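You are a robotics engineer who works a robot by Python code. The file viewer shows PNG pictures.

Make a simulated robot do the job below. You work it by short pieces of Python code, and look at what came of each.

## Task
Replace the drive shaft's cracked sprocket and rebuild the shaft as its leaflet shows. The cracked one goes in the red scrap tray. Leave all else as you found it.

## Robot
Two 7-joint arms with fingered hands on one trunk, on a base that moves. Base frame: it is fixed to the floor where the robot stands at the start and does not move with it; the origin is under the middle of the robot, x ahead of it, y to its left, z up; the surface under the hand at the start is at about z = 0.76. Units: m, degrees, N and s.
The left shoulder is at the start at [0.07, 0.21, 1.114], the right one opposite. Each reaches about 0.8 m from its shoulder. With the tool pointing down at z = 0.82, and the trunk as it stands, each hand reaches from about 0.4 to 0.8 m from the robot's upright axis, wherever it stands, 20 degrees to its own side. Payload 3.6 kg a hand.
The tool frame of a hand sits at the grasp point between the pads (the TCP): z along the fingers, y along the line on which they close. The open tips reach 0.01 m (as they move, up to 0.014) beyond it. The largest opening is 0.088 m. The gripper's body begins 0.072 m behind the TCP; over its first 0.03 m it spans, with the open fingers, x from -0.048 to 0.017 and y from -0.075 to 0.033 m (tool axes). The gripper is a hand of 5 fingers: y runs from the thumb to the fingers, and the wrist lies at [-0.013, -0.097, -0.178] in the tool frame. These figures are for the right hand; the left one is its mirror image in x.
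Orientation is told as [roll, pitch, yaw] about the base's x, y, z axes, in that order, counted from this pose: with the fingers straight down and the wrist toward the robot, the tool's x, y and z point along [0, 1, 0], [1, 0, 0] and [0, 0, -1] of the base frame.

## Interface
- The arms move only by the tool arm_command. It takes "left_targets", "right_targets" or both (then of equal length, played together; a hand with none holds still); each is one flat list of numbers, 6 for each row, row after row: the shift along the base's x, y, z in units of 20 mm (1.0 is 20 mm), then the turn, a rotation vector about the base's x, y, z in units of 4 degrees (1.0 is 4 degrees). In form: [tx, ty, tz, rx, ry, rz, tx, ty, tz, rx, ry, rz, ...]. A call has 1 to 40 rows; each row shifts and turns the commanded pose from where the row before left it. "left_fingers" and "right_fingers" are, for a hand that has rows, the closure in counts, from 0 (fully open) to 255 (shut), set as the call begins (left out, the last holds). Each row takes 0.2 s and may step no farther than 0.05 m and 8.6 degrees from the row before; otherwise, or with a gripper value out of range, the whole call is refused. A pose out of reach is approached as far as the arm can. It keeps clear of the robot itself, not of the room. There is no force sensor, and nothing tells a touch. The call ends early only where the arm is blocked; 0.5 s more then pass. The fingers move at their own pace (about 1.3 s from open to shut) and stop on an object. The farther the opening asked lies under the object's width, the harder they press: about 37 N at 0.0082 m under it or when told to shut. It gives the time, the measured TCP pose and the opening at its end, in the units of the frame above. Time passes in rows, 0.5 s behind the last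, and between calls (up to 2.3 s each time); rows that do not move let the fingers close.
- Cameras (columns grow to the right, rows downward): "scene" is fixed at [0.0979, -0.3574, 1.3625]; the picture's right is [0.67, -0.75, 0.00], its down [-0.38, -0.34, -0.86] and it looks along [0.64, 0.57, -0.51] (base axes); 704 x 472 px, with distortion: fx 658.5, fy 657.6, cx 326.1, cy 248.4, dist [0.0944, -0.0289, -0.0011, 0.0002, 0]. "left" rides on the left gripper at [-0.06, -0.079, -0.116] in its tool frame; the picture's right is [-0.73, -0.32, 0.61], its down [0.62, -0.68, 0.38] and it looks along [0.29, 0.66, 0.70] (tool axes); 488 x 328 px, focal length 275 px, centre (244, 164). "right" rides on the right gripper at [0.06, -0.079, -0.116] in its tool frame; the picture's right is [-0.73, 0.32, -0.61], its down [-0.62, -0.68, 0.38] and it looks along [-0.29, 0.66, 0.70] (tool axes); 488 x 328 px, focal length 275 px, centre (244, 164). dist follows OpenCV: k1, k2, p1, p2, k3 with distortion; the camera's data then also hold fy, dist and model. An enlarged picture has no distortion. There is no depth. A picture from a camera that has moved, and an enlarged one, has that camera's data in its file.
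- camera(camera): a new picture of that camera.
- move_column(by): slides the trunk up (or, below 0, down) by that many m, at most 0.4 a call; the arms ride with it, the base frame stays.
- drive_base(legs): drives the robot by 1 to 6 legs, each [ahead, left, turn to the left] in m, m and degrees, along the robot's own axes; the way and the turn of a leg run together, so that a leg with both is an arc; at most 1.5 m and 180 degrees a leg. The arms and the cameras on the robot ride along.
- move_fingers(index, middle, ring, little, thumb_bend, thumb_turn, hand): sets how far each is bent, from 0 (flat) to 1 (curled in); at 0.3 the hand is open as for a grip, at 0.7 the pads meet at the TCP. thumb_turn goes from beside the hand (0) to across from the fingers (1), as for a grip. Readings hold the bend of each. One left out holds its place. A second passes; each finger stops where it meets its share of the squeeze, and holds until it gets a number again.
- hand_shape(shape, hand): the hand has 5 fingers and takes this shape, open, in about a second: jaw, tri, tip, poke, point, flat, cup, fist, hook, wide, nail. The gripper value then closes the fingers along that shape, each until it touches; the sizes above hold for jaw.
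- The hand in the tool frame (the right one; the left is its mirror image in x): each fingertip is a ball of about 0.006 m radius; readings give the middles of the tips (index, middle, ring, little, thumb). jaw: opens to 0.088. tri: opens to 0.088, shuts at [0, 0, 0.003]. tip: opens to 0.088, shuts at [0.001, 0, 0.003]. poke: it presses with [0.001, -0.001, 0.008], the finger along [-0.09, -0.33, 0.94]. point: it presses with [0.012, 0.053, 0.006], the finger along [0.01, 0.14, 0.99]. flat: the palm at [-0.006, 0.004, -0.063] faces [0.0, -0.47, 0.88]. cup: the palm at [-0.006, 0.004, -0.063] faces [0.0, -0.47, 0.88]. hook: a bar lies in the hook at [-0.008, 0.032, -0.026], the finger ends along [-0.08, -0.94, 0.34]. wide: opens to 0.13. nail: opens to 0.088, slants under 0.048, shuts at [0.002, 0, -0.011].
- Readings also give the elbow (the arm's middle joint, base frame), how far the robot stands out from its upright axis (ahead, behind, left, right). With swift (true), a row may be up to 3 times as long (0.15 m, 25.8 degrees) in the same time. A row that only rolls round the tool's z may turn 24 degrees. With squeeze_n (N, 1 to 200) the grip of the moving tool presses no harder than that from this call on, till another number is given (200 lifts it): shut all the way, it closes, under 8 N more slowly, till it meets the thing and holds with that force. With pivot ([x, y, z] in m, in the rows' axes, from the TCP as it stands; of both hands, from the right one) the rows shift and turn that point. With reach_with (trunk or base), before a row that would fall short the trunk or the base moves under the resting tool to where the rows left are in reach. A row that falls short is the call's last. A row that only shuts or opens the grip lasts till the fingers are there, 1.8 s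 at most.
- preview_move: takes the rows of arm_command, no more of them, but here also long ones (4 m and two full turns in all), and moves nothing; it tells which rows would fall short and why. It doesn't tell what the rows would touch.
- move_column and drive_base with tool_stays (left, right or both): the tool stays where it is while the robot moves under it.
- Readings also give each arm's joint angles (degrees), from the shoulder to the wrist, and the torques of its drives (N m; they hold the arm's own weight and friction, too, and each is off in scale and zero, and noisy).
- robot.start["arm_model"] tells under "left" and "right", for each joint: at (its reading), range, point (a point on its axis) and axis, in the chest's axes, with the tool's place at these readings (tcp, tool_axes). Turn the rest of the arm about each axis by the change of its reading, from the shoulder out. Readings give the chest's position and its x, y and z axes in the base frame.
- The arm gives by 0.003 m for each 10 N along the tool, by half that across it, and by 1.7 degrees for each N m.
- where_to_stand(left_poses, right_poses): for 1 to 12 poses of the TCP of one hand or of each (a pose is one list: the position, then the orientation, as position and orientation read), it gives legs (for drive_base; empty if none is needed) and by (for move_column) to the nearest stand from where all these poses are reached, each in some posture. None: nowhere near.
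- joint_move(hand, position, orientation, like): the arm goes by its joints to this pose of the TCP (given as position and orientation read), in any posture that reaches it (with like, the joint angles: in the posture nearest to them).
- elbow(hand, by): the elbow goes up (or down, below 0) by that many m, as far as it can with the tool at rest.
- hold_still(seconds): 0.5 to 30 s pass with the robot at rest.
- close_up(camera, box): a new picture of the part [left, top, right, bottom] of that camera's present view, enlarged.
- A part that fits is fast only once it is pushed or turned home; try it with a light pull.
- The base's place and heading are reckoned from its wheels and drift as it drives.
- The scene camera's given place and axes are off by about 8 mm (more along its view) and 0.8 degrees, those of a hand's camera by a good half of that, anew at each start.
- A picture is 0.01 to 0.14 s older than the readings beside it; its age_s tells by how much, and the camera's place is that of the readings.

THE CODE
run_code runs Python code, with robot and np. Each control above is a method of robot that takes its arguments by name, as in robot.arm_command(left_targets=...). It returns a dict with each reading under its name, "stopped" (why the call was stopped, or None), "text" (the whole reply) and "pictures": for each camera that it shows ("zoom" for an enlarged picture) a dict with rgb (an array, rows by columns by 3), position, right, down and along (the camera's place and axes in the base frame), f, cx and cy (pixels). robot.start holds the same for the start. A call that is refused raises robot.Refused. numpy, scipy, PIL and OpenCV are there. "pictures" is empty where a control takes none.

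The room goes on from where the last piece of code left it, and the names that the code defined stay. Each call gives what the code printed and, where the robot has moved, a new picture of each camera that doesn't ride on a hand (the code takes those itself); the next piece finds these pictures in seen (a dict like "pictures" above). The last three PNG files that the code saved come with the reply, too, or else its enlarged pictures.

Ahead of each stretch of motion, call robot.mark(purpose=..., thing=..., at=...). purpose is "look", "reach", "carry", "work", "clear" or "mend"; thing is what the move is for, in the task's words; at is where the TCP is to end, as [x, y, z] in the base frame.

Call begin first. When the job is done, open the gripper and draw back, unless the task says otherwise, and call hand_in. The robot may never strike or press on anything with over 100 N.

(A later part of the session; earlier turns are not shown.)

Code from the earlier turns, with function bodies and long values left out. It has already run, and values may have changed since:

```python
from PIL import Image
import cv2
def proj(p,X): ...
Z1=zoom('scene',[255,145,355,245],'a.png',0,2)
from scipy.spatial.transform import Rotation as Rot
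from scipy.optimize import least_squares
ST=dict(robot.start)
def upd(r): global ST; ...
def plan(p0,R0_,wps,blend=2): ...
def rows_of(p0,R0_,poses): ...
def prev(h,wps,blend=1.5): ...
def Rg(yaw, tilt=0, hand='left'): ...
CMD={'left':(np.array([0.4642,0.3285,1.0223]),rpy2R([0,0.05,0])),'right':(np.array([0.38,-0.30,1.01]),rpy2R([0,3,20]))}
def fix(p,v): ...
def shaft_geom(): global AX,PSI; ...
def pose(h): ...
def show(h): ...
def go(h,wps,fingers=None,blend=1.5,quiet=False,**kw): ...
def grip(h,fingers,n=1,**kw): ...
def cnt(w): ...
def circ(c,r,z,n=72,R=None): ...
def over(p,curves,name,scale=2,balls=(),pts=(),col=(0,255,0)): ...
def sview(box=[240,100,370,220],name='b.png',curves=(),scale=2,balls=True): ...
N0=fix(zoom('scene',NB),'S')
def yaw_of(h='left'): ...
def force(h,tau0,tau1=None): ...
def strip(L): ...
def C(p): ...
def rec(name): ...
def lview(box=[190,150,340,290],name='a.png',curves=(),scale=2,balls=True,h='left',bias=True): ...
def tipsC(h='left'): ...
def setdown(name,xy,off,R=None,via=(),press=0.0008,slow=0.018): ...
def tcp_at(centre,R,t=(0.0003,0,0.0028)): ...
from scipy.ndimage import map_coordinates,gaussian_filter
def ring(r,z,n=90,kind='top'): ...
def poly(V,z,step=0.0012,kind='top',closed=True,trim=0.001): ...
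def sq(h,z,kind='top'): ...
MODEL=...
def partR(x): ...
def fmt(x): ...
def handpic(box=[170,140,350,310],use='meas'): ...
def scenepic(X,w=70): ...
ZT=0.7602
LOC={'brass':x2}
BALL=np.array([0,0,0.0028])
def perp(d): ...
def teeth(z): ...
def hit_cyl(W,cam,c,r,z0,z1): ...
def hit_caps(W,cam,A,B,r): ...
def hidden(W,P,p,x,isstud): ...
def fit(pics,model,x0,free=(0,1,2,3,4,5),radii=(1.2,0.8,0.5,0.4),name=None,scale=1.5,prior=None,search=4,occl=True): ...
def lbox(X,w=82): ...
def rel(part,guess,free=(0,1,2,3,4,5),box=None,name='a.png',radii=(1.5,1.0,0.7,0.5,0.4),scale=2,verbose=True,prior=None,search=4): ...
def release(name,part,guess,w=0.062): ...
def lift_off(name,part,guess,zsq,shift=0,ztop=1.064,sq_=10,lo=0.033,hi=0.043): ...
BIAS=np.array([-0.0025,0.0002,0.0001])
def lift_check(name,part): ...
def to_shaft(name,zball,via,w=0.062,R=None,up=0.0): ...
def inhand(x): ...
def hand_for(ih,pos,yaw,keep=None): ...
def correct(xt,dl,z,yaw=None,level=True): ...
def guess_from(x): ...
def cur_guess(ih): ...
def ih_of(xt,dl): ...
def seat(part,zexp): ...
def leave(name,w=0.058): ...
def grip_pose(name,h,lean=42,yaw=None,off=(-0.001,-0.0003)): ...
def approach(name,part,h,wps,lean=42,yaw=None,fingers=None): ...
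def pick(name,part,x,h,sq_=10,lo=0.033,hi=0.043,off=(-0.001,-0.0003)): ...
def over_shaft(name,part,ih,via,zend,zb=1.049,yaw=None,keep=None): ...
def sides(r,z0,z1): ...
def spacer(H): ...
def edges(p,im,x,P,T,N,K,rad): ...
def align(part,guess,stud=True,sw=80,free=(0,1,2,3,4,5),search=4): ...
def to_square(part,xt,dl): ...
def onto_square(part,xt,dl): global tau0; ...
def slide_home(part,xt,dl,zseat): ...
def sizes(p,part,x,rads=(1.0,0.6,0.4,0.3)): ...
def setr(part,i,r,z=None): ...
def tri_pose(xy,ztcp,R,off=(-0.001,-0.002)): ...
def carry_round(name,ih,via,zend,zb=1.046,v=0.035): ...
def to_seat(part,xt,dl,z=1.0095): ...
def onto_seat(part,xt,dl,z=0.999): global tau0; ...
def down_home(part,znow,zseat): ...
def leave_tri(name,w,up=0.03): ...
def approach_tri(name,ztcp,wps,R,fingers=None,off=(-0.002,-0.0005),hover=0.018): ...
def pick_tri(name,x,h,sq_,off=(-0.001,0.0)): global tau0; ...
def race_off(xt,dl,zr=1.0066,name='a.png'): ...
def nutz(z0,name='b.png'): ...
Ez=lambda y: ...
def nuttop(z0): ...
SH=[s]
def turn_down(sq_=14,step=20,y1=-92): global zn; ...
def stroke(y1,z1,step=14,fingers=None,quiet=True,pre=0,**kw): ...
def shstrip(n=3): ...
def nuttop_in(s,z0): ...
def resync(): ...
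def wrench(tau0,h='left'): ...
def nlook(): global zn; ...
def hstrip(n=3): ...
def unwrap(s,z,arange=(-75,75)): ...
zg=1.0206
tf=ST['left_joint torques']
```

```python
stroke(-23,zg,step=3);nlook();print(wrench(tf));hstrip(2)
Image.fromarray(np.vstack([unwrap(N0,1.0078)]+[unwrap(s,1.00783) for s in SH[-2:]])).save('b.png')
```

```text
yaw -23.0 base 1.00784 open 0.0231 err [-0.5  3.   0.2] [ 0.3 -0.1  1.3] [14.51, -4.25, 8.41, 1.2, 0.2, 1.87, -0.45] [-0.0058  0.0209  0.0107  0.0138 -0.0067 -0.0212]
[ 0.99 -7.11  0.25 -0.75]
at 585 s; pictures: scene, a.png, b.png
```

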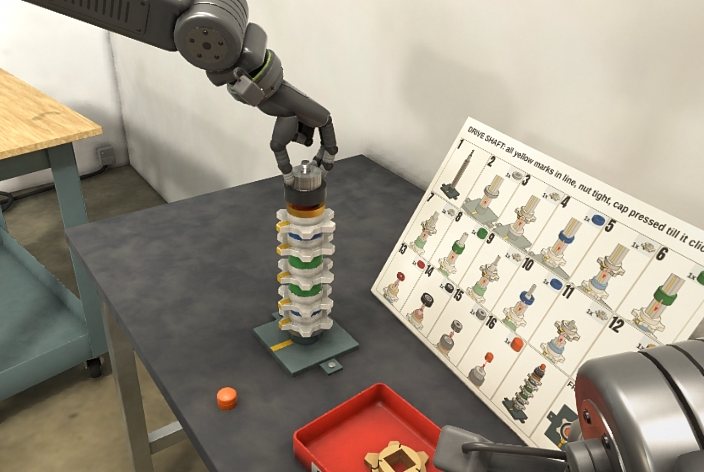

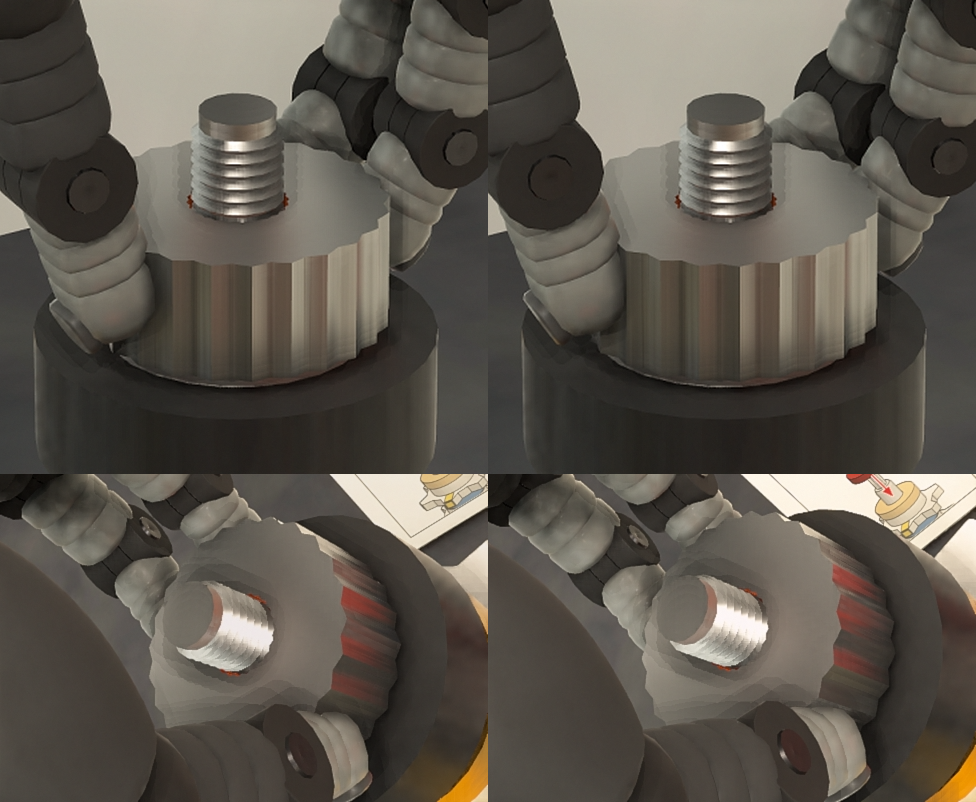

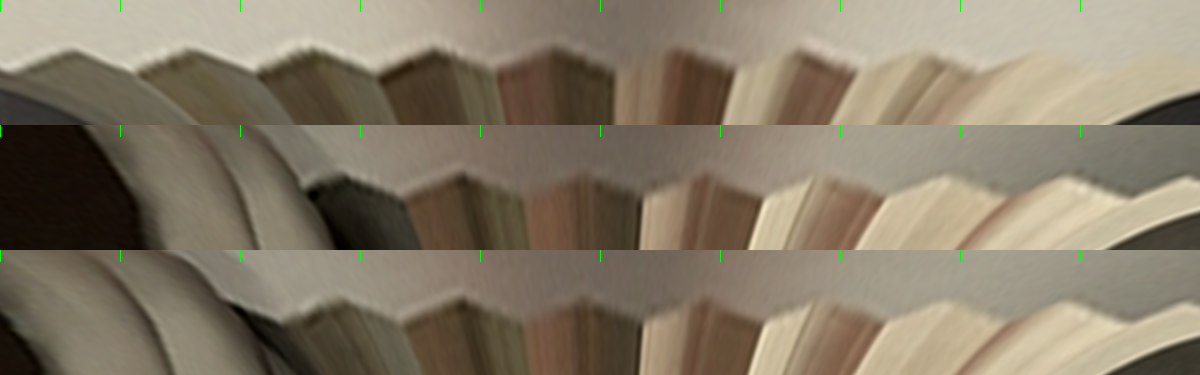

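```python
d=resync();p,R=pose('left')
LOC['cap'][:2]=[0.4773,0.1403];Rq=Rg(-15,0);P=tri_pose(LOC['cap'],0.774,Rq,(-0.001,-0.0005))
prev('left',[(p+[0,0,0.04],None,0.018),([0.55,0.15,1.06],Rq,0.035),([0.50,0.143,0.97],Rq),(P+[0,0,0.06],Rq),(P,Rq,0.02)])
s=scenepic(LOC['cap'][:3]+[0,0,0.01],45);c=LOC['cap'][:2]
over(s,[circ(c,0.012,ZT+z) for z in(0,0.0082,0.017)]+[circ(c,0.009,ZT+0.021)],'a.png',1.5)
```

```text
robot cmd - mine mm [ 0.6 -0.8 -0.9]
16 rows: every row is in reach
left fingertips at the last pose, as now bent (base frame): [[0.498, 0.129, 0.771], [0.496, 0.147, 0.772], [0.481, 0.161, 0.829], [0.482, 0.171, 0.833], [0.457, 0.139, 0.772]]
at 585 s; pictures: scene, a.png
```

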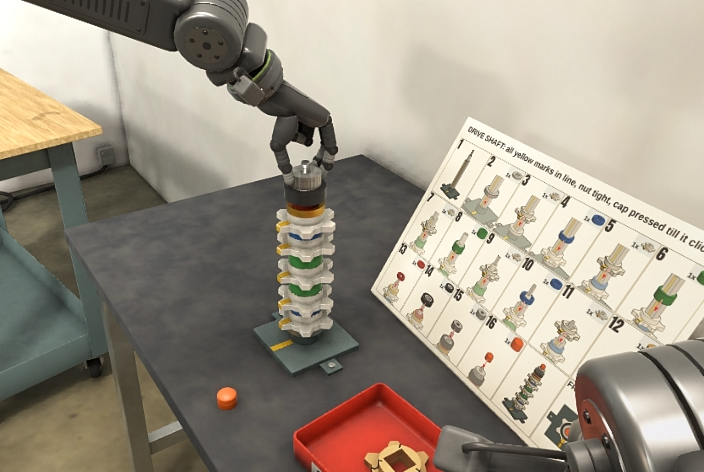

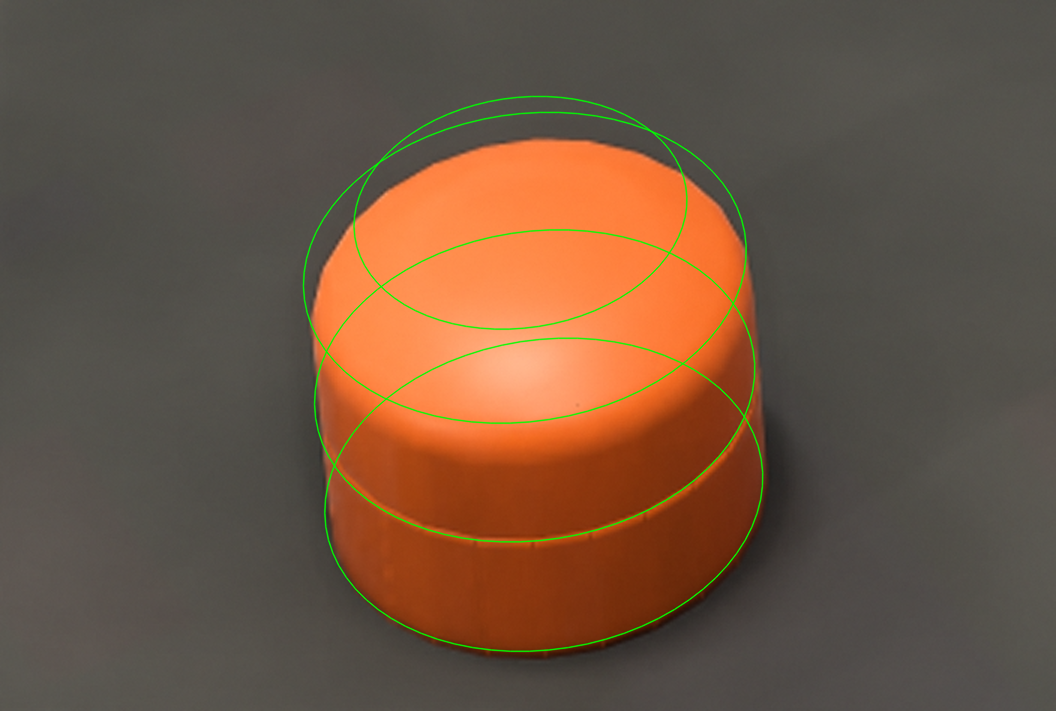

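```python
L=[]
for nm in['Z1','Z2','Z3']:
    z=fix(globals()[nm],'S');print(nm,proj(z,np.r_[AX,1.03]));L.append(np.asarray(z['rgb']).astype(np.uint8))
Image.fromarray(np.hstack(L)).save('a.png')
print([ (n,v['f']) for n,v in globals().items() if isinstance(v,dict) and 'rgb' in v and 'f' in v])
```

```text
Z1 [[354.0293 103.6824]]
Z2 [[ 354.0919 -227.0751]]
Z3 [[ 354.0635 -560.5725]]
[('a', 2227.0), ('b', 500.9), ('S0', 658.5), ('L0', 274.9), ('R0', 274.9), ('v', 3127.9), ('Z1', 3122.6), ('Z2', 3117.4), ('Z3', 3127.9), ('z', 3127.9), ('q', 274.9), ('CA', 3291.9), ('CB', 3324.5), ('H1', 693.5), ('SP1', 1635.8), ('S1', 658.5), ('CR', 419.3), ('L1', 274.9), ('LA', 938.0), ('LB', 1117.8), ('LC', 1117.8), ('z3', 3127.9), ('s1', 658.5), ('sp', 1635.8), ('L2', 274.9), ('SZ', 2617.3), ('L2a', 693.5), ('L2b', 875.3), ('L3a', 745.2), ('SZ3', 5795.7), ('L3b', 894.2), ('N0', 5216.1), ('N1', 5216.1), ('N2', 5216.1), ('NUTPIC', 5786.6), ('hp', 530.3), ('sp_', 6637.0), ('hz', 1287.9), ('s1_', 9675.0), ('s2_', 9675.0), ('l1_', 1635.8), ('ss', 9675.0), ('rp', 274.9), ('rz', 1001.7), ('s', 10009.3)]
at 585 s; pictures: none, as the robot has not moved
```

```python
def capmask(p):
    im=np.asarray(p['rgb']).astype(np.float32);r,g,b=im[...,0],im[...,1],im[...,2]
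    return gaussian_filter((r-b)/(r+b+20),0.7)
PROF=[(0.012,0.0),(0.012,0.0138),(0.0116,0.0148),(0.0105,0.0156),(0.007,0.0165),(0.003,0.017)]
def caphull(p,x,prof=None):
    a=np.radians(np.arange(0,360,6.));P=np.vstack([np.c_[r*np.cos(a),r*np.sin(a),np.full(len(a),z)] for r,z in (prof or PROF)])
    uv=proj(p,x[:3]+P@partR(x).T);from scipy.spatial import ConvexHull
    return uv[ConvexHull(uv).vertices]
def capdraw(p,x,sc=1.5,crop=None):
    im=cv2.resize(np.asarray(p['rgb']).astype(np.uint8),None,fx=sc,fy=sc,interpolation=cv2.INTER_CUBIC)
    cv2.polylines(im,[np.round((caphull(p,x)*sc-0.5)*16).astype(np.int32)],True,(0,255,0),1,cv2.LINE_AA,4)
    for u in proj(p,x[:3]+MODEL['cap'][1][0]@partR(x).T):cv2.circle(im,tuple(int(round(k*16)) for k in(u*sc-0.5)),12,(0,255,255),-1,cv2.LINE_AA,4)
    return im
z1=fix(Z1,'S');xc,i=fit([z1],MODEL['cap'],[*AX,1.0282,0,0,0],free=(0,1,2),radii=(1,0.7,0.5,0.4),search=0,prior=[1e-4,1e-4,1e-2,1,1,0.1],occl=False);print(xc,i)
A=capdraw(z1,xc,5)[150:861,1400:2150];B=capdraw(s,LOC['cap'],1.5)[:,200:900]
Image.fromarray(np.hstack([A,B])).save('cap.png')
```

```text
[0.631  0.1504 1.0283 0.     0.     0.    ] n 64 inl 0.69
at 585 s; pictures: cap.png
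```

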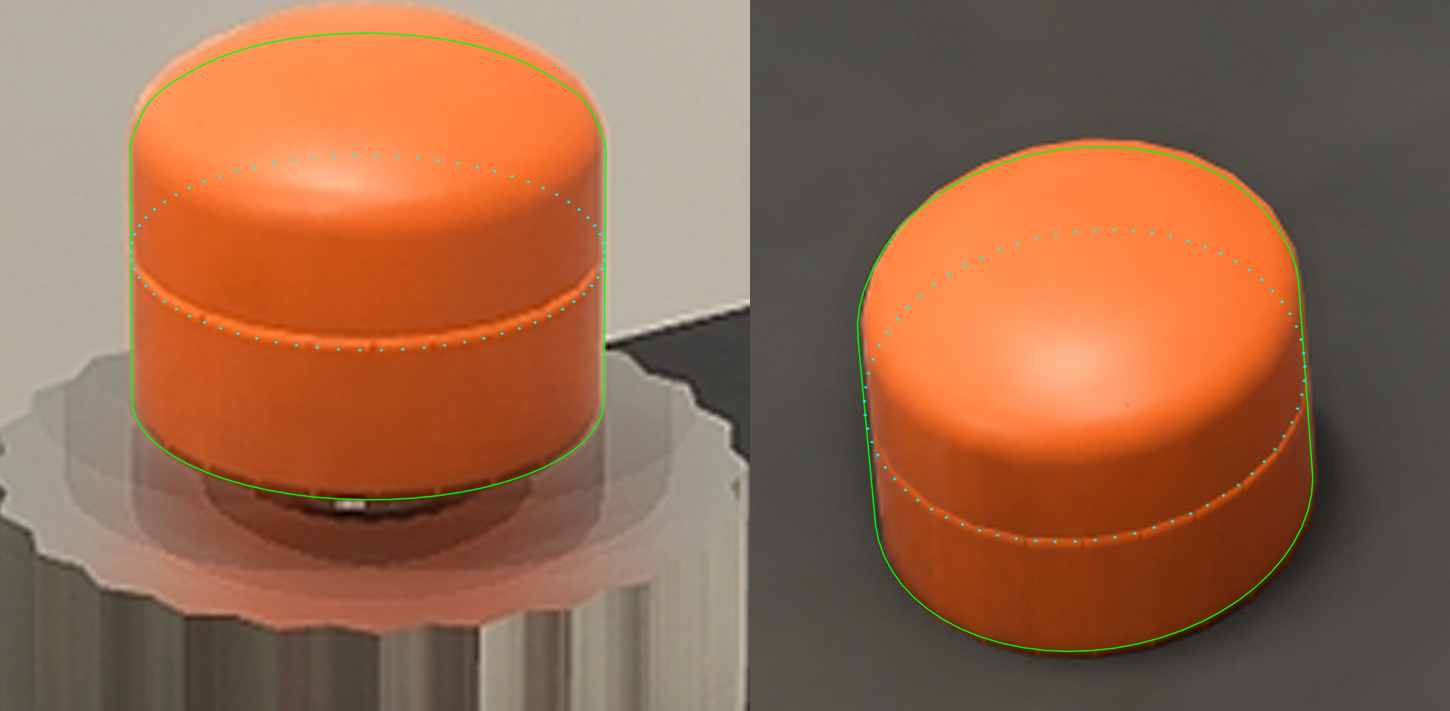

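```python
PROF=[(0.012,0.0),(0.012,0.0142),(0.0114,0.0153),(0.0085,0.0176),(0.0045,0.0200),(0.001,0.0208)]
p,R=pose('left');robot.mark(purpose='clear',thing='nut',at=[0.63,0.151,1.06])
grip('left',cnt(0.047),quiet=True)
x=approach_tri('cap',0.7735,[(p+[0,0,0.042],None,0.018),([0.55,0.15,1.06],Rq,0.035),([0.50,0.143,0.97],Rq)],Rq,off=(-0.001,-0.0005),hover=0.024)
resync()
sview([170,330,280,430],scale=1.3);
```

```text
left t 590.0 cmd [0.4809 0.1403 0.7974] [  0.   0. -15.] err mm [-0.5  0.7 -0.7] deg [-0.   0.2 -0.2] open 0.0472 q [76.0, 41.2, -122.6, 105.2, 16.6, -44.7, 92.6] chest z 1.2304 stopped None
cap from pinch (along,left,up) mm [ -2.7   -0.97 -35.87] tilt(about along,left) [0. 0.] yaw 0.0 n 56 inl 0.91
xyz [0.4755 0.1403 0.7588] tilt [0. 0.] yaw 0.0 was xyz [0.4773 0.1403 0.7602] tilt [0. 0.] yaw 0.0
[[-0.0063, 0.029, 0.003], [0.0077, 0.0301, 0.003], [0.022, -0.0064, -0.0469], [0.0293, -0.0072, -0.0521], [-0.0006, -0.0303, 0.0018]] [[0.5048 0.1269 0.7945]
 [0.5095 0.1402 0.7945]
 [0.449  0.1478 0.7957]]
robot cmd - mine mm [ 1.  -1.  -0.7]
at 590 s; pictures: scene, a.png, b.png
```

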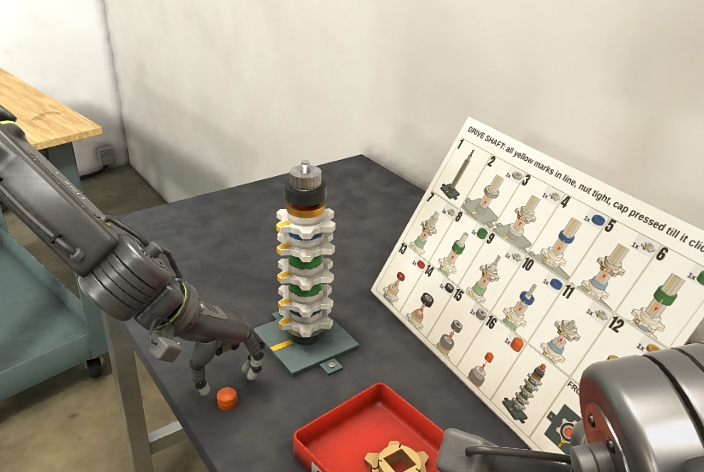

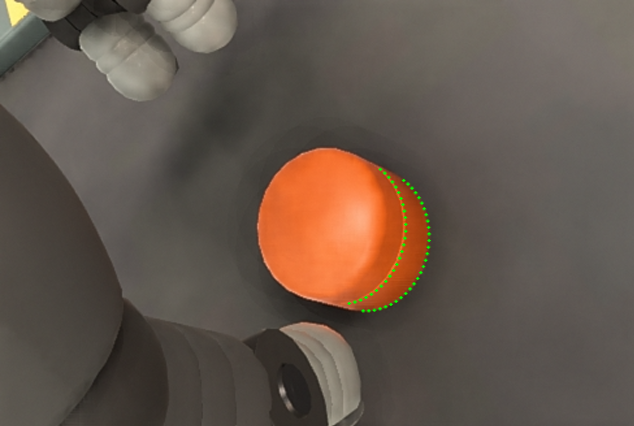

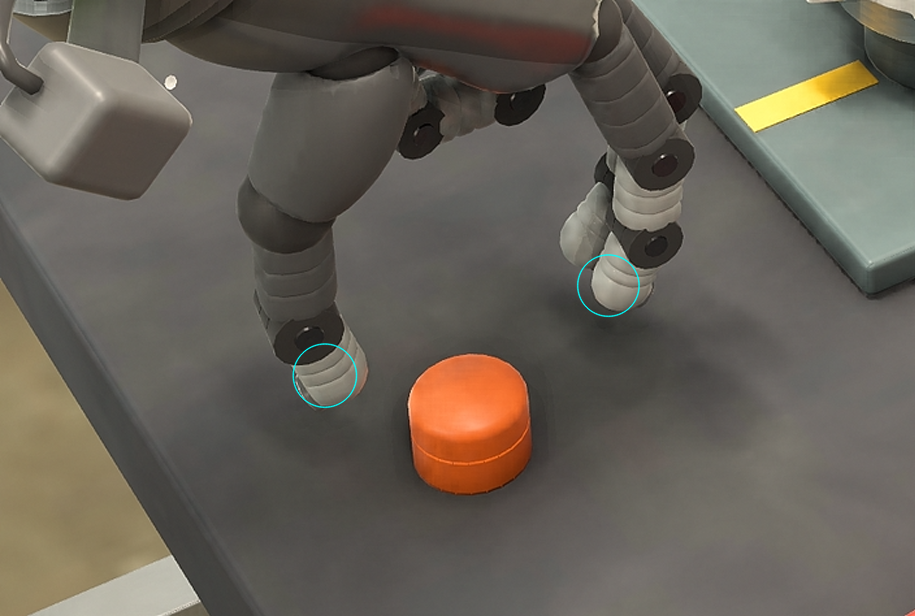

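```python
def capedges(p,x,rad):
    H=caphull(p,x);m=capmask(p);im=gaussian_filter(np.asarray(p['rgb']).astype(np.float32),(0.8,0.8,0))
    a=np.radians(np.arange(0,360,3.));P=np.vstack([np.c_[r*np.cos(a),r*np.sin(a),np.full(len(a),z)] for r,z in PROF+[(0.012,z) for z in np.arange(0.001,0.014,0.001)]])
    uv=proj(p,x[:3]+P@partR(x).T);c=uv.mean(0);pm=p['f']/((x[:3]-p['position'])@p['along'])/1000
    out=[];Hn=np.roll(H,-1,0);seg=Hn-H;ln=np.linalg.norm(seg,axis=1);cum=np.r_[0,np.cumsum(ln)]
    for t in np.linspace(0,cum[-1],140,endpoint=False):
        k=np.searchsorted(cum,t,'right')-1;u=H[k]+seg[k]*(t-cum[k])/ln[k];n=np.array([seg[k][1],-seg[k][0]])/ln[k];n*=np.sign(n@(u-c))
        j=np.argmin(np.linalg.norm(uv-u,axis=1)+10*np.abs((uv-u)@n));s=np.arange(-rad*pm-2,rad*pm+2,0.5);Q=u+s[:,None]*n-0.5
        v=map_coordinates(m,[Q[:,1],Q[:,0]],order=1,mode='nearest');g=v[:-4]-v[4:];i=g.argmax()
        if g[i]>0.1 and v[:3].mean()>0.38 and 0<i<len(g)-1:out.append((P[j],u+s[i+2]*n,n))
    return [np.array(k) for k in zip(*out)]+[pm]
def capfit(pics,x,free=(0,1,2),rads=(2,1.2,0.8,0.6),prior=None):
    x=np.array(x,float);free=list(free);x0=x.copy()
    for rad in rads:
        D=[capedges(p,x,rad) for p in pics]
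        def res(y):
            z=x.copy();z[free]=y
            r=[((proj(p,z[:3]+P@partR(z).T)-e)*n).sum(1)/pm for p,(P,e,n,pm) in zip(pics,D)]
            if prior is not None:r+=[(z-x0)[free]/np.array(prior)[free]*0.05]*6
            return np.concatenate(r)
        s=least_squares(res,x[free],loss='cauchy',f_scale=max(rad/5,0.12),x_scale=np.array([1e-3]*3+[0.03]*3)[free]);x[free]=s.x
    return x,'n %d inl %.2f'%(len(s.fun),np.mean(abs(s.fun)<0.2))
q=lview(lbox(x[:3]+[0,0,0.01],120),name=None)
xq,i=capfit([q],x);print(fmt(xq),i)
xs_,i=capfit([s],LOC['cap'],free=(0,1));print(fmt(xs_),i)
ZCAP,i=capfit([z1],xc,prior=[1e-4,1e-4,1,1,1,1]);print(fmt(ZCAP),i)
A=capdraw(z1,ZCAP,5)[130:841,1400:2150];B=capdraw(q,xq,711/328)[:711,150:900]
Image.fromarray(np.hstack([A,B])).save('cap.png')
```

```text
xyz [0.4735 0.1394 0.763 ] tilt [0. 0.] yaw 0.0 n 140 inl 0.95
xyz [0.4772 0.1398 0.7602] tilt [0. 0.] yaw 0.0 n 140 inl 0.69
xyz [0.631  0.1504 1.0283] tilt [0. 0.] yaw 0.0 n 157 inl 0.73
at 590 s; pictures: cap.png
```

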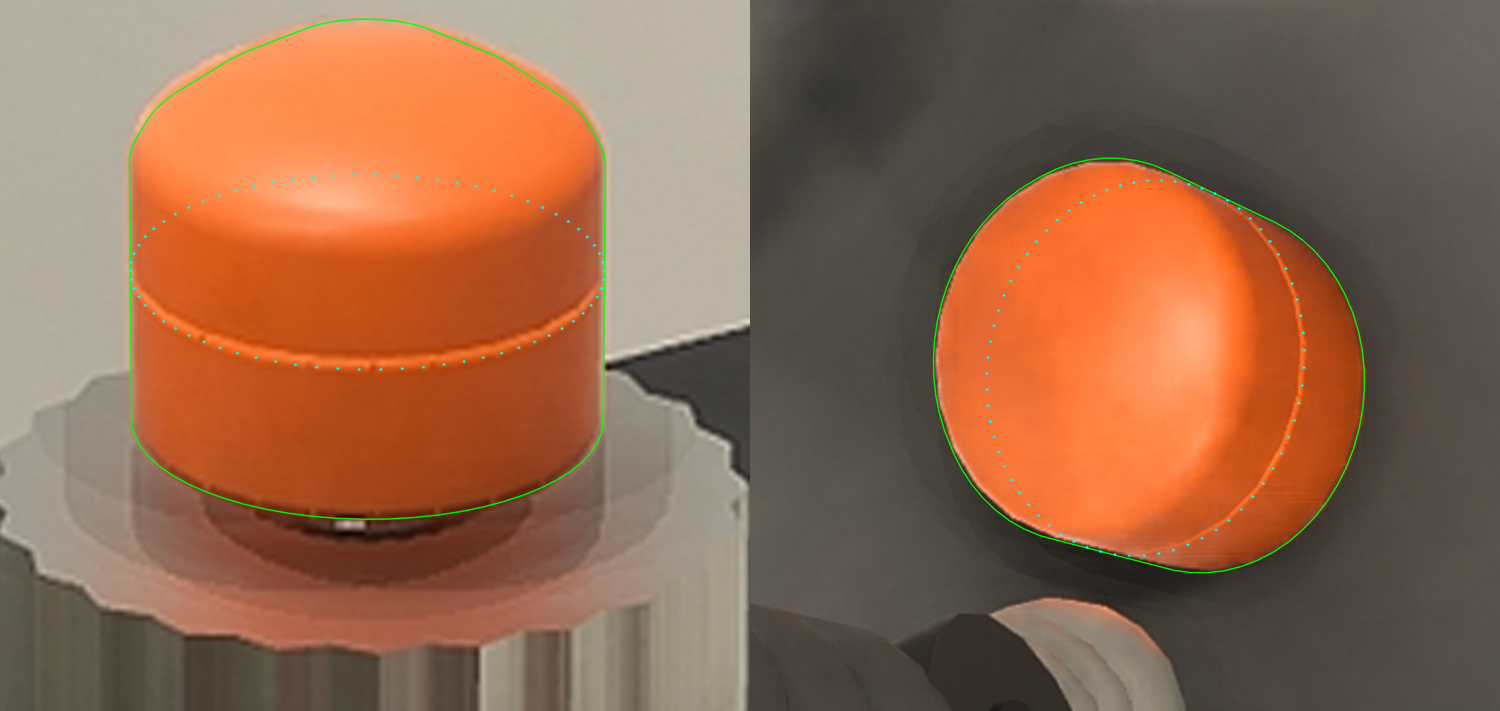

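```python
x=np.array([0.4752,0.1402,0.7595,0,0,0])
p,R=pose('left');E=Ez(-15)
P=p+(x[:3]+[0,0,0.0105]-E@[-0.001,0,0])-(p+BIAS+R@BALL);tau0=ST['left_joint torques']
go('left',[(P+[0,0,0.007],None,0.009),(P,None,0.005)],blend=0.8);print('force',force('left',tau0))
grip('left',255,squeeze_n=18,n=3);print(ST['left_fingertips'],force('left',tau0))
def capview(x,free=(0,1,2),prior=None):
    q=lview(lbox(x[:3]+[0,0,0.01],110),name=None);xq,i=capfit([q],x,free,prior=prior)
    mid=CMD['left'][0]+BIAS+CMD['left'][1]@BALL;print('cap from pinch',(Ez(yaw_of()).T@(xq[:3]-mid)*1000).round(1),'tilt',np.degrees(xq[3:5]).round(1),i)
    s=scenepic(x[:3]+[0,0,0.012],60)
    Image.fromarray(np.hstack([capdraw(q,xq,474/328)[:474],np.asarray(s['rgb']).astype(np.uint8)[:474]])).save('a.png');return xq
xq=capview(x,(0,1))
```

```text
left t 591.5 cmd [0.4787 0.1397 0.7727] [  0.   0. -15.] err mm [-0.8 -1.2  0.5] deg [-0.   0.2 -0.2] open 0.0472 q [71.9, 39.8, -121.6, 101.8, 13.4, -43.8, 94.0] chest z 1.2304 stopped None
force [ 0.3  0.3 -0.6]
left t 593.8 cmd [0.4787 0.1397 0.7727] [  0.   0. -15.] err mm [-0.9 -1.1  0.5] deg [-0.   0.2 -0.2] open 0.0167 q [71.9, 39.9, -121.6, 101.8, 13.4, -43.8, 94.0] chest z 1.2304 stopped None
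[[-0.0077, 0.012, 0.0027], [0.0067, 0.0122, 0.0032], [0.0207, -0.0058, -0.0505], [0.0302, -0.0067, -0.056], [0.0001, -0.017, 0.0009]] [ 0.8 -0.  -1.6]
cap from pinch [ -0.8   0.6 -10.5] tilt [0. 0.] n 107 inl 0.63
at 594 s; pictures: scene, a.png
```

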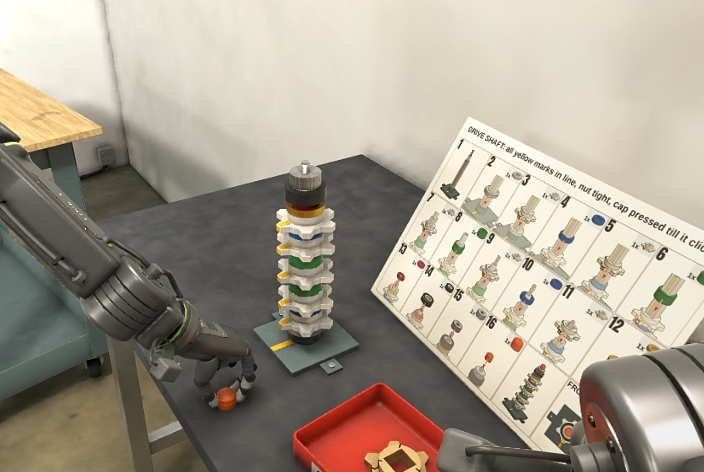

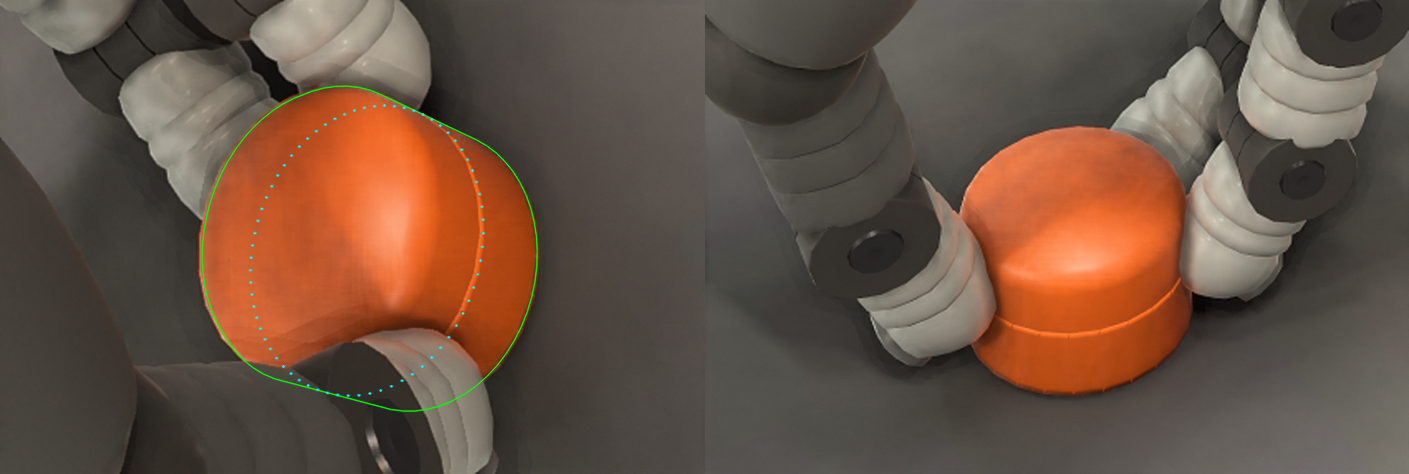

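```python
ih=inhand(xq)
robot.mark(purpose='carry',thing='cap',at=[0.632,0.150,1.048])
p,R=pose('left')
go('left',[(p+[0,0,0.014],None,0.008)],blend=0.8);print(ST['left_fingertips'])
def capx(ih):
    t,Q=ih;R=CMD['left'][1];M=R@Q;yaw=np.arctan2(M[1,0],M[0,0]);tl=Rot.from_matrix(M@Rot.from_euler('z',-yaw).as_matrix()).as_rotvec()
    return np.r_[CMD['left'][0]+BIAS+R@t,tl[:2],yaw]
xq=capview(capx(ih),(0,1,3,4),prior=[1,1,1,0.03,0.03,1])
```

```text
left t 595.0 cmd [0.4787 0.1397 0.7867] [  0.   0. -15.] err mm [-1.7 -0.1  1.3] deg [-0.   0.2 -0.2] open 0.016 q [74.8, 40.6, -122.9, 104.4, 15.0, -44.6, 94.0] chest z 1.2296 stopped None
[[-0.0069, 0.0128, 0.0046], [0.0088, 0.0117, 0.0029], [0.0211, -0.0051, -0.0536], [0.0305, -0.0051, -0.0587], [0.0003, -0.0159, 0.0012]]
cap from pinch [ -0.4   1.2 -10.5] tilt [ 0.9 -1.9] n 127 inl 0.83
at 595 s; pictures: scene, a.png
```

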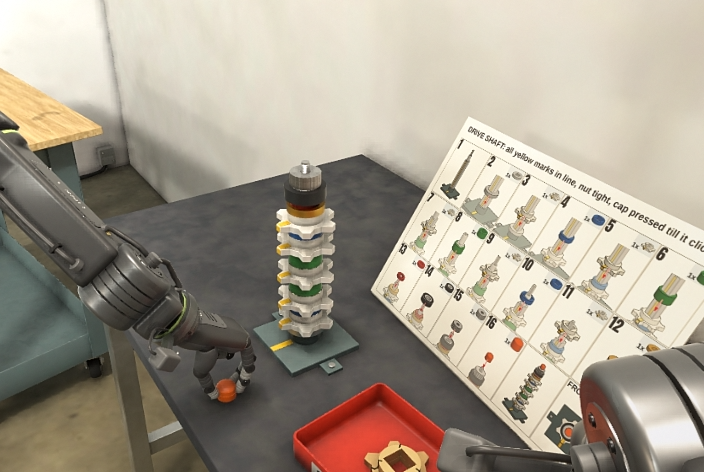

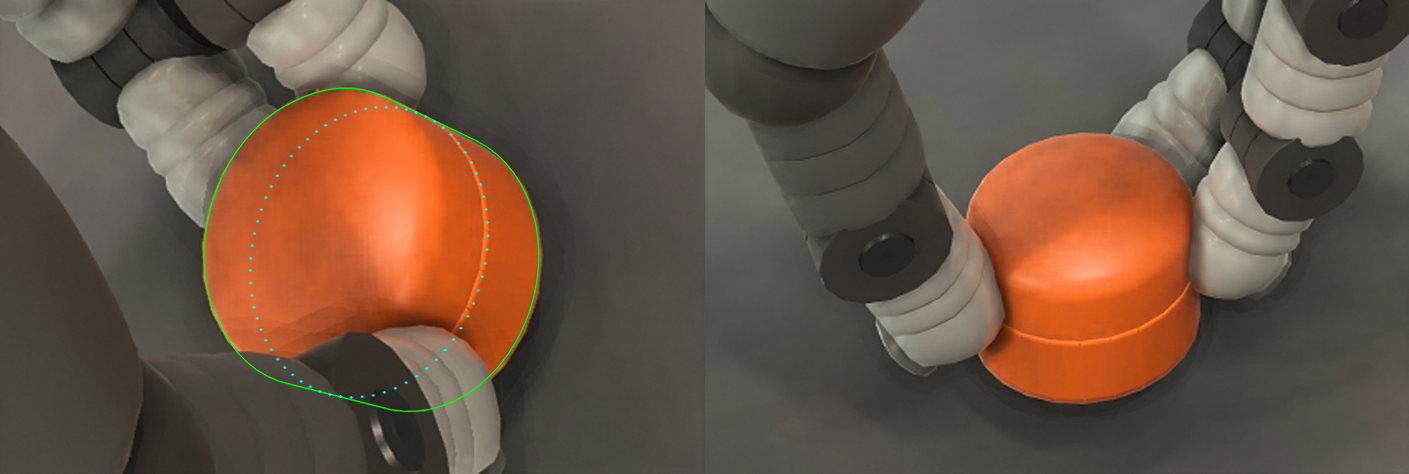

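```python
xq[3:5]*=0.3;xq[:2]+=[-0.0002,-0.0002];ih=inhand(xq)
p,R=pose('left');P1=np.array([0.6319,0.1493,1.0555])
go('left',[(p+[0,0,0.03],None,0.02),([0.505,0.142,1.0]),([0.57,0.146,1.066],None,0.035),(P1+[0,0,0.009],None,0.03),(P1,None,0.006)] if False else
   [(p+[0,0,0.03],None,0.02),([0.505,0.142,1.0],None),([0.57,0.146,1.068],None,0.035),(P1+[0,0,0.010],None,0.03),(P1,None,0.006)])
x0=capx(ih)
s=scenepic([*AX,1.045],58);xs_,i=capfit([s],x0,free=(0,1));print('scene',fmt(xs_),i,'guess',fmt(x0))
q=lview(lbox([*AX,1.04],130),name=None);xq,i=capfit([q],x0,(0,1));print('hand',fmt(xq),i)
Image.fromarray(np.hstack([capdraw(q,xq,711/328)[:711,100:950],capdraw(s,xs_,1.5)[:711,200:900]])).save('a.png')
```

```text
left t 598.4 cmd [0.6319 0.1493 1.0555] [  0.   0. -15.] err mm [-1.5  0.3 -0.2] deg [ 0.1  0.2 -0.2] open 0.0162 q [108.3, 37.0, -116.5, 88.8, 79.6, -45.7, 44.4] chest z 1.2302 stopped None
scene xyz [0.6299 0.15   1.0423] tilt [ 0.3 -0.6] yaw -0.0 n 88 inl 0.62 guess xyz [0.6291 0.1506 1.0423] tilt [ 0.3 -0.6] yaw -0.0
hand xyz [0.6283 0.1504 1.0423] tilt [ 0.3 -0.6] yaw -0.0 n 100 inl 0.83
at 598 s; pictures: scene, a.png
```

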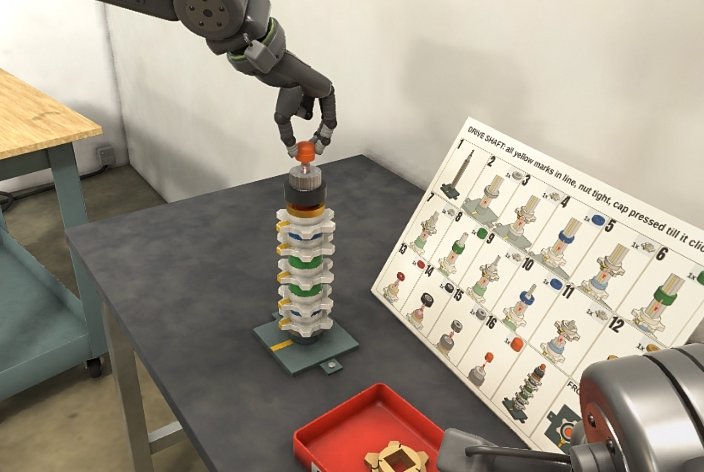

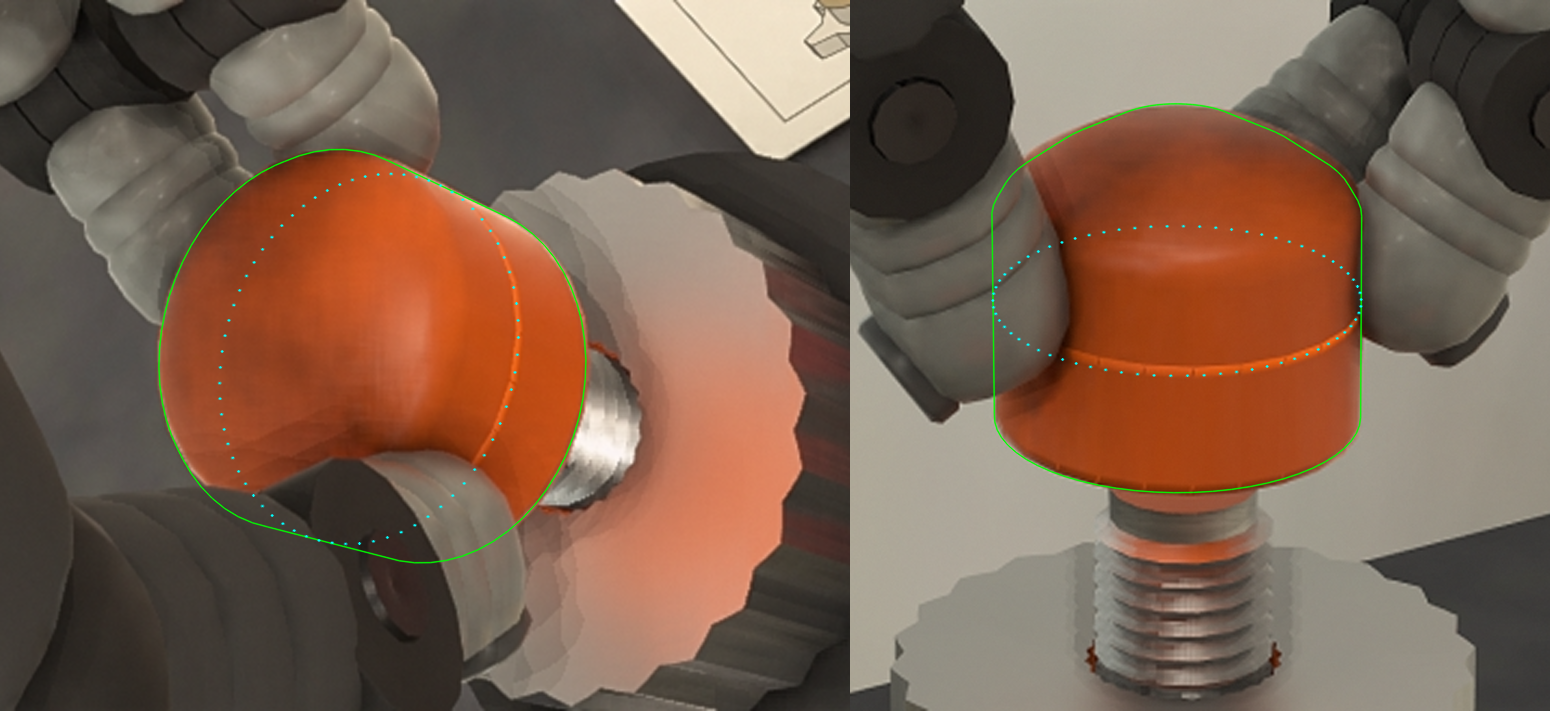

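```python
def capalign(x0,tilt=True):
    s=scenepic([*AX,1.043],58);q=lview(lbox([*AX,1.036],130),name=None);q0=q['position'].copy()
    xs_,_=capfit([s],x0,free=(0,1));xq,_=capfit([q],x0,(0,1))
    im=gaussian_filter(np.asarray(q['rgb']).astype(np.float32)**0.8,(1,1,0))
    cn=np.array([0.6310,0.1505,1.0078+0.0165]);a=np.radians(np.arange(0,360,2.));Pn=np.c_[0.019*np.cos(a),0.019*np.sin(a),0*a];Tn=np.c_[-np.sin(a),np.cos(a),0*a]
    from matplotlib.path import Path
    return s,q,xs_,xq
def inside(H,uv,m=6):
    return np.array([cv2.pointPolygonTest(H.astype(np.float32),(float(u),float(v)),True)>-m for u,v in uv])
def capalign(x0):
    s=scenepic([*AX,1.043],58);q=lview(lbox([*AX,1.036],130),name=None);q0=q['position'].copy()
    xs_,_=capfit([s],x0,free=(0,1));xq,_=capfit([q],x0,(0,1))
    im=gaussian_filter(np.asarray(q['rgb']).astype(np.float32)**0.8,(1,1,0))
    cn=np.array([0.6310,0.1505,1.0078+0.0165]);a=np.radians(np.arange(0,360,2.));Pn=np.c_[0.019*np.cos(a),0.019*np.sin(a),0*a];Tn=np.c_[-np.sin(a),np.cos(a),0*a]
    ok=~inside(caphull(q,xq),proj(q,cn+Pn),12)&~hidden(cn+Pn,Pn,q,np.r_[cn,0,0,0],True);Pn=Pn[ok];Tn=Tn[ok];e0=np.array([-0.0015,0.])
    for rad in(2.2,1.4,1.0,0.8):
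        W=cn+np.r_[e0,0]+Pn;uv=proj(q,W);t=proj(q,W+1e-4*Tn)-uv;t/=np.linalg.norm(t,axis=1)[:,None];n=np.c_[t[:,1],-t[:,0]];pm=q['f']/np.mean((W-q0)@q['along'])/1000
        ss=np.arange(-rad*pm,rad*pm,0.25);Q=uv[:,None]+ss[None,:,None]*n[:,None]-0.5
        pr=np.stack([map_coordinates(im[...,k],[Q[...,1],Q[...,0]],order=1,mode='nearest') for k in range(3)],-1);g=np.linalg.norm(pr[:,4:]-pr[:,:-4],axis=-1);j=g.argmax(1);En=uv+ss[2:-2][j][:,None]*n;w=g.max(1)>2
        sol=least_squares(lambda y:(((proj(q,cn+np.r_[y,0]+Pn)-En)*n).sum(1)/pm)[w],e0,loss='cauchy',f_scale=0.3,x_scale=1e-3);e0=sol.x
    # unknown: cap position c, hand offset d
    Mn=perp(cn-q0);Mq=perp(xq[:3]+[0,0,0.008]-q0);Ms=perp(xs_[:3]-s['position']);Z=np.zeros((3,3))
    A=np.block([[Z,Mn/0.15],[Mq/0.15,-Mq/0.15],[Ms/0.15,Z],[Z,np.eye(3)/2.5],[np.eye(3)/1.5,-np.eye(3)/1.5]]);b=np.r_[-Mn@np.r_[e0,0]/0.15,Mq@xq[:3]/0.15,Ms@xs_[:3]/0.15,np.zeros(3),xq[:3]/1.5]
    y=np.linalg.lstsq(A,b,rcond=None)[0];c,d=y[:3],y[3:]
    print('nut appears shifted',(e0*1000).round(2),w.sum(),'hand off',(d*1000).round(1),'resid',((A@y-b)[:9]*150).round(2));print('CAP FROM AXIS',((c[:2]-[0.6310,0.1504])*1000).round(2),'z %.4f'%c[2])
    im=capdraw(q,xq,711/328)
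    for u in proj(q,cn+np.r_[e0,0]+Pn[w]):cv2.circle(im,tuple(int(round(k*16)) for k in(u*711/328-0.5)),16,(0,255,0),-1,cv2.LINE_AA,4)
    Image.fromarray(np.hstack([im[:711,100:950],capdraw(s,xs_,1.5)[:711,200:900]])).save('a.png')
    return np.r_[c,x0[3:]],d
xt,dl=capalign(x0)
```

```text
nut appears shifted [-1.87 -0.01] 96 hand off [ 1.9  0.  -0.1] resid [-0.   -0.01 -0.    0.   -0.01 -0.   -0.01  0.01  0.  ]
CAP FROM AXIS [-0.56  0.11] z 1.0420
at 598 s; pictures: a.png
```

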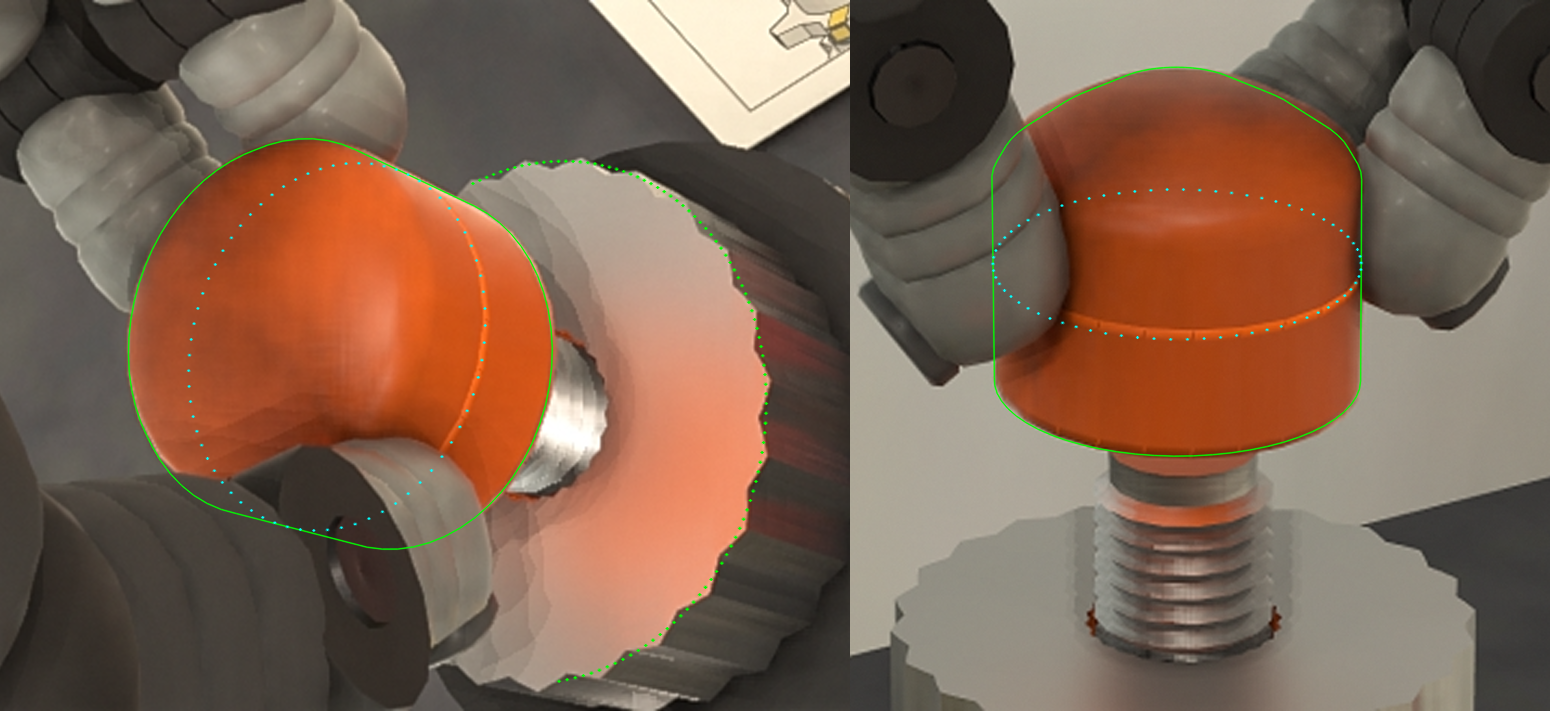

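```python
p,R=pose('left');tau0=ST['left_joint torques'];x0=xt.copy()
go('left',[(p+[0.0006,-0.0001,-0.0035],None,0.003),(p+[0.0006,-0.0001,-0.0085],None,0.002)],blend=0.8);print(force('left',tau0))
def capz(z0):
    s=scenepic([*AX,1.036],58);x,i=capfit([s],[0.6310,0.1504,z0,0,0,0],free=(0,1,2),prior=[1e-4,1e-4,1,1,1,1]);print('cap',fmt(x),i,'over seated mm %.2f'%((x[2]-1.0283)*1000))
    q=lview(lbox([*AX,1.036],130),name=None)
    Image.fromarray(np.hstack([cv2.resize(np.asarray(q['rgb']).astype(np.uint8),None,fx=711/328,fy=711/328,interpolation=cv2.INTER_CUBIC)[:711,100:950],capdraw(s,x,1.5)[:711,200:900]])).save('a.png');return x
xc=capz(1.034);print(ST['left_fingertips'])
```

```text
left t 600.0 cmd [0.6325 0.1492 1.047 ] [  0.   0. -15.] err mm [-3.4 -0.8 -0.8] deg [-0.   0.2 -0.2] open 0.0157 q [107.3, 37.0, -116.7, 88.8, 78.4, -45.0, 45.1] chest z 1.2302 stopped None
[-2.3  0.9  1.5]
cap xyz [0.6309 0.1505 1.033 ] tilt [0. 0.] yaw 0.0 n 95 inl 0.66 over seated mm 4.73
[[-0.0081, 0.0117, 0.0035], [0.0063, 0.0118, 0.0025], [0.0224, -0.0024, -0.0548], [0.0312, -0.0033, -0.0587], [0.0002, -0.0176, 0.0035]]
at 600 s; pictures: scene, a.png
```

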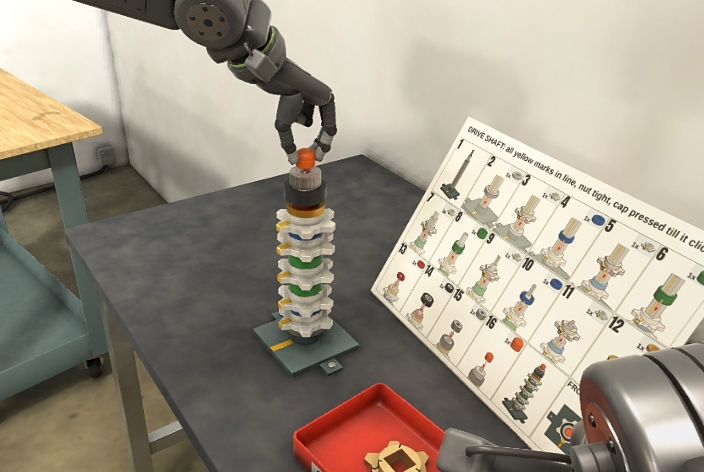

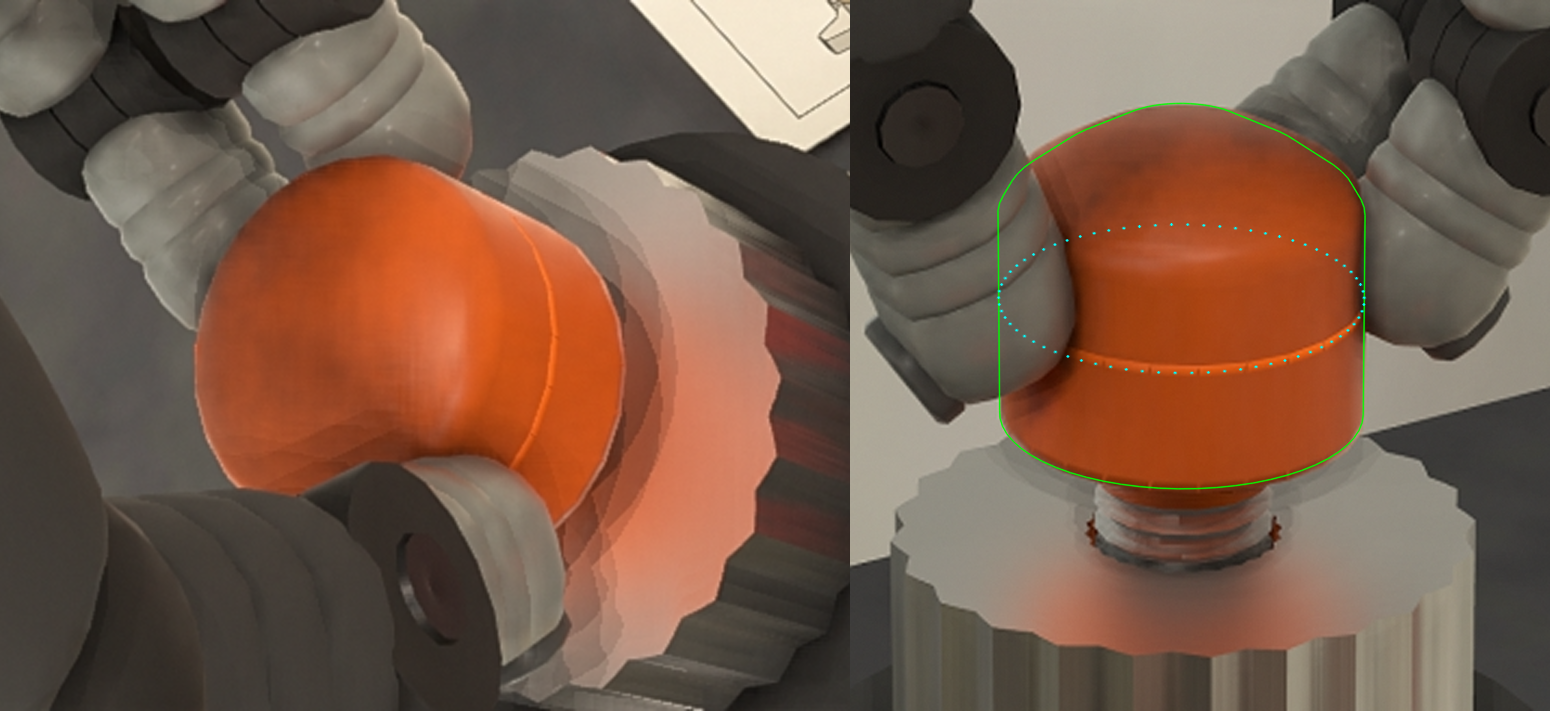

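```python
robot.mark(purpose='work',thing='cap',at=[0.631,0.149,1.041])
def send_free(poses,fingers=None,**kw):
    p,R=pose('left');a={'left_targets':rows_of(p,R,poses)}
    if fingers is not None:a['left_fingers']=fingers
    r=upd(robot.arm_command(**a,**kw));CMD['left']=poses[-1];show('left');return r
p,R=pose('left');pz=p.copy();t1=ST['left_joint torques']
send_free(plan(p,R,[(p+[0.0003,0,-0.009],None,0.002)],0.8));print(force('left',tau0),force('left',t1))
xc=capz(1.030);print(ST['left_fingertips']);resync()
```

```text
left t 601.4 cmd [0.6328 0.1492 1.038 ] [  0.   0. -15.] err mm [-1.7  0.   3.6] deg [-0.1 -0.1 -0.3] open 0.0166 q [106.5, 36.7, -116.6, 88.2, 77.8, -44.4, 45.3] chest z 1.2289 stopped None
[-0.2 -0.6 -7.2] [ 2.2 -1.4 -8.7]
cap xyz [0.6311 0.1501 1.0294] tilt [0. 0.] yaw 0.0 n 95 inl 0.66 over seated mm 1.10
[[-0.0069, 0.0122, 0.0035], [0.0081, 0.0113, 0.0027], [0.0224, -0.0024, -0.0548], [0.0312, -0.0033, -0.0587], [0.0005, -0.0164, 0.0022]]
robot cmd - mine mm [ 0.8 -0.6  0.3]
at 601 s; pictures: scene, a.png
```

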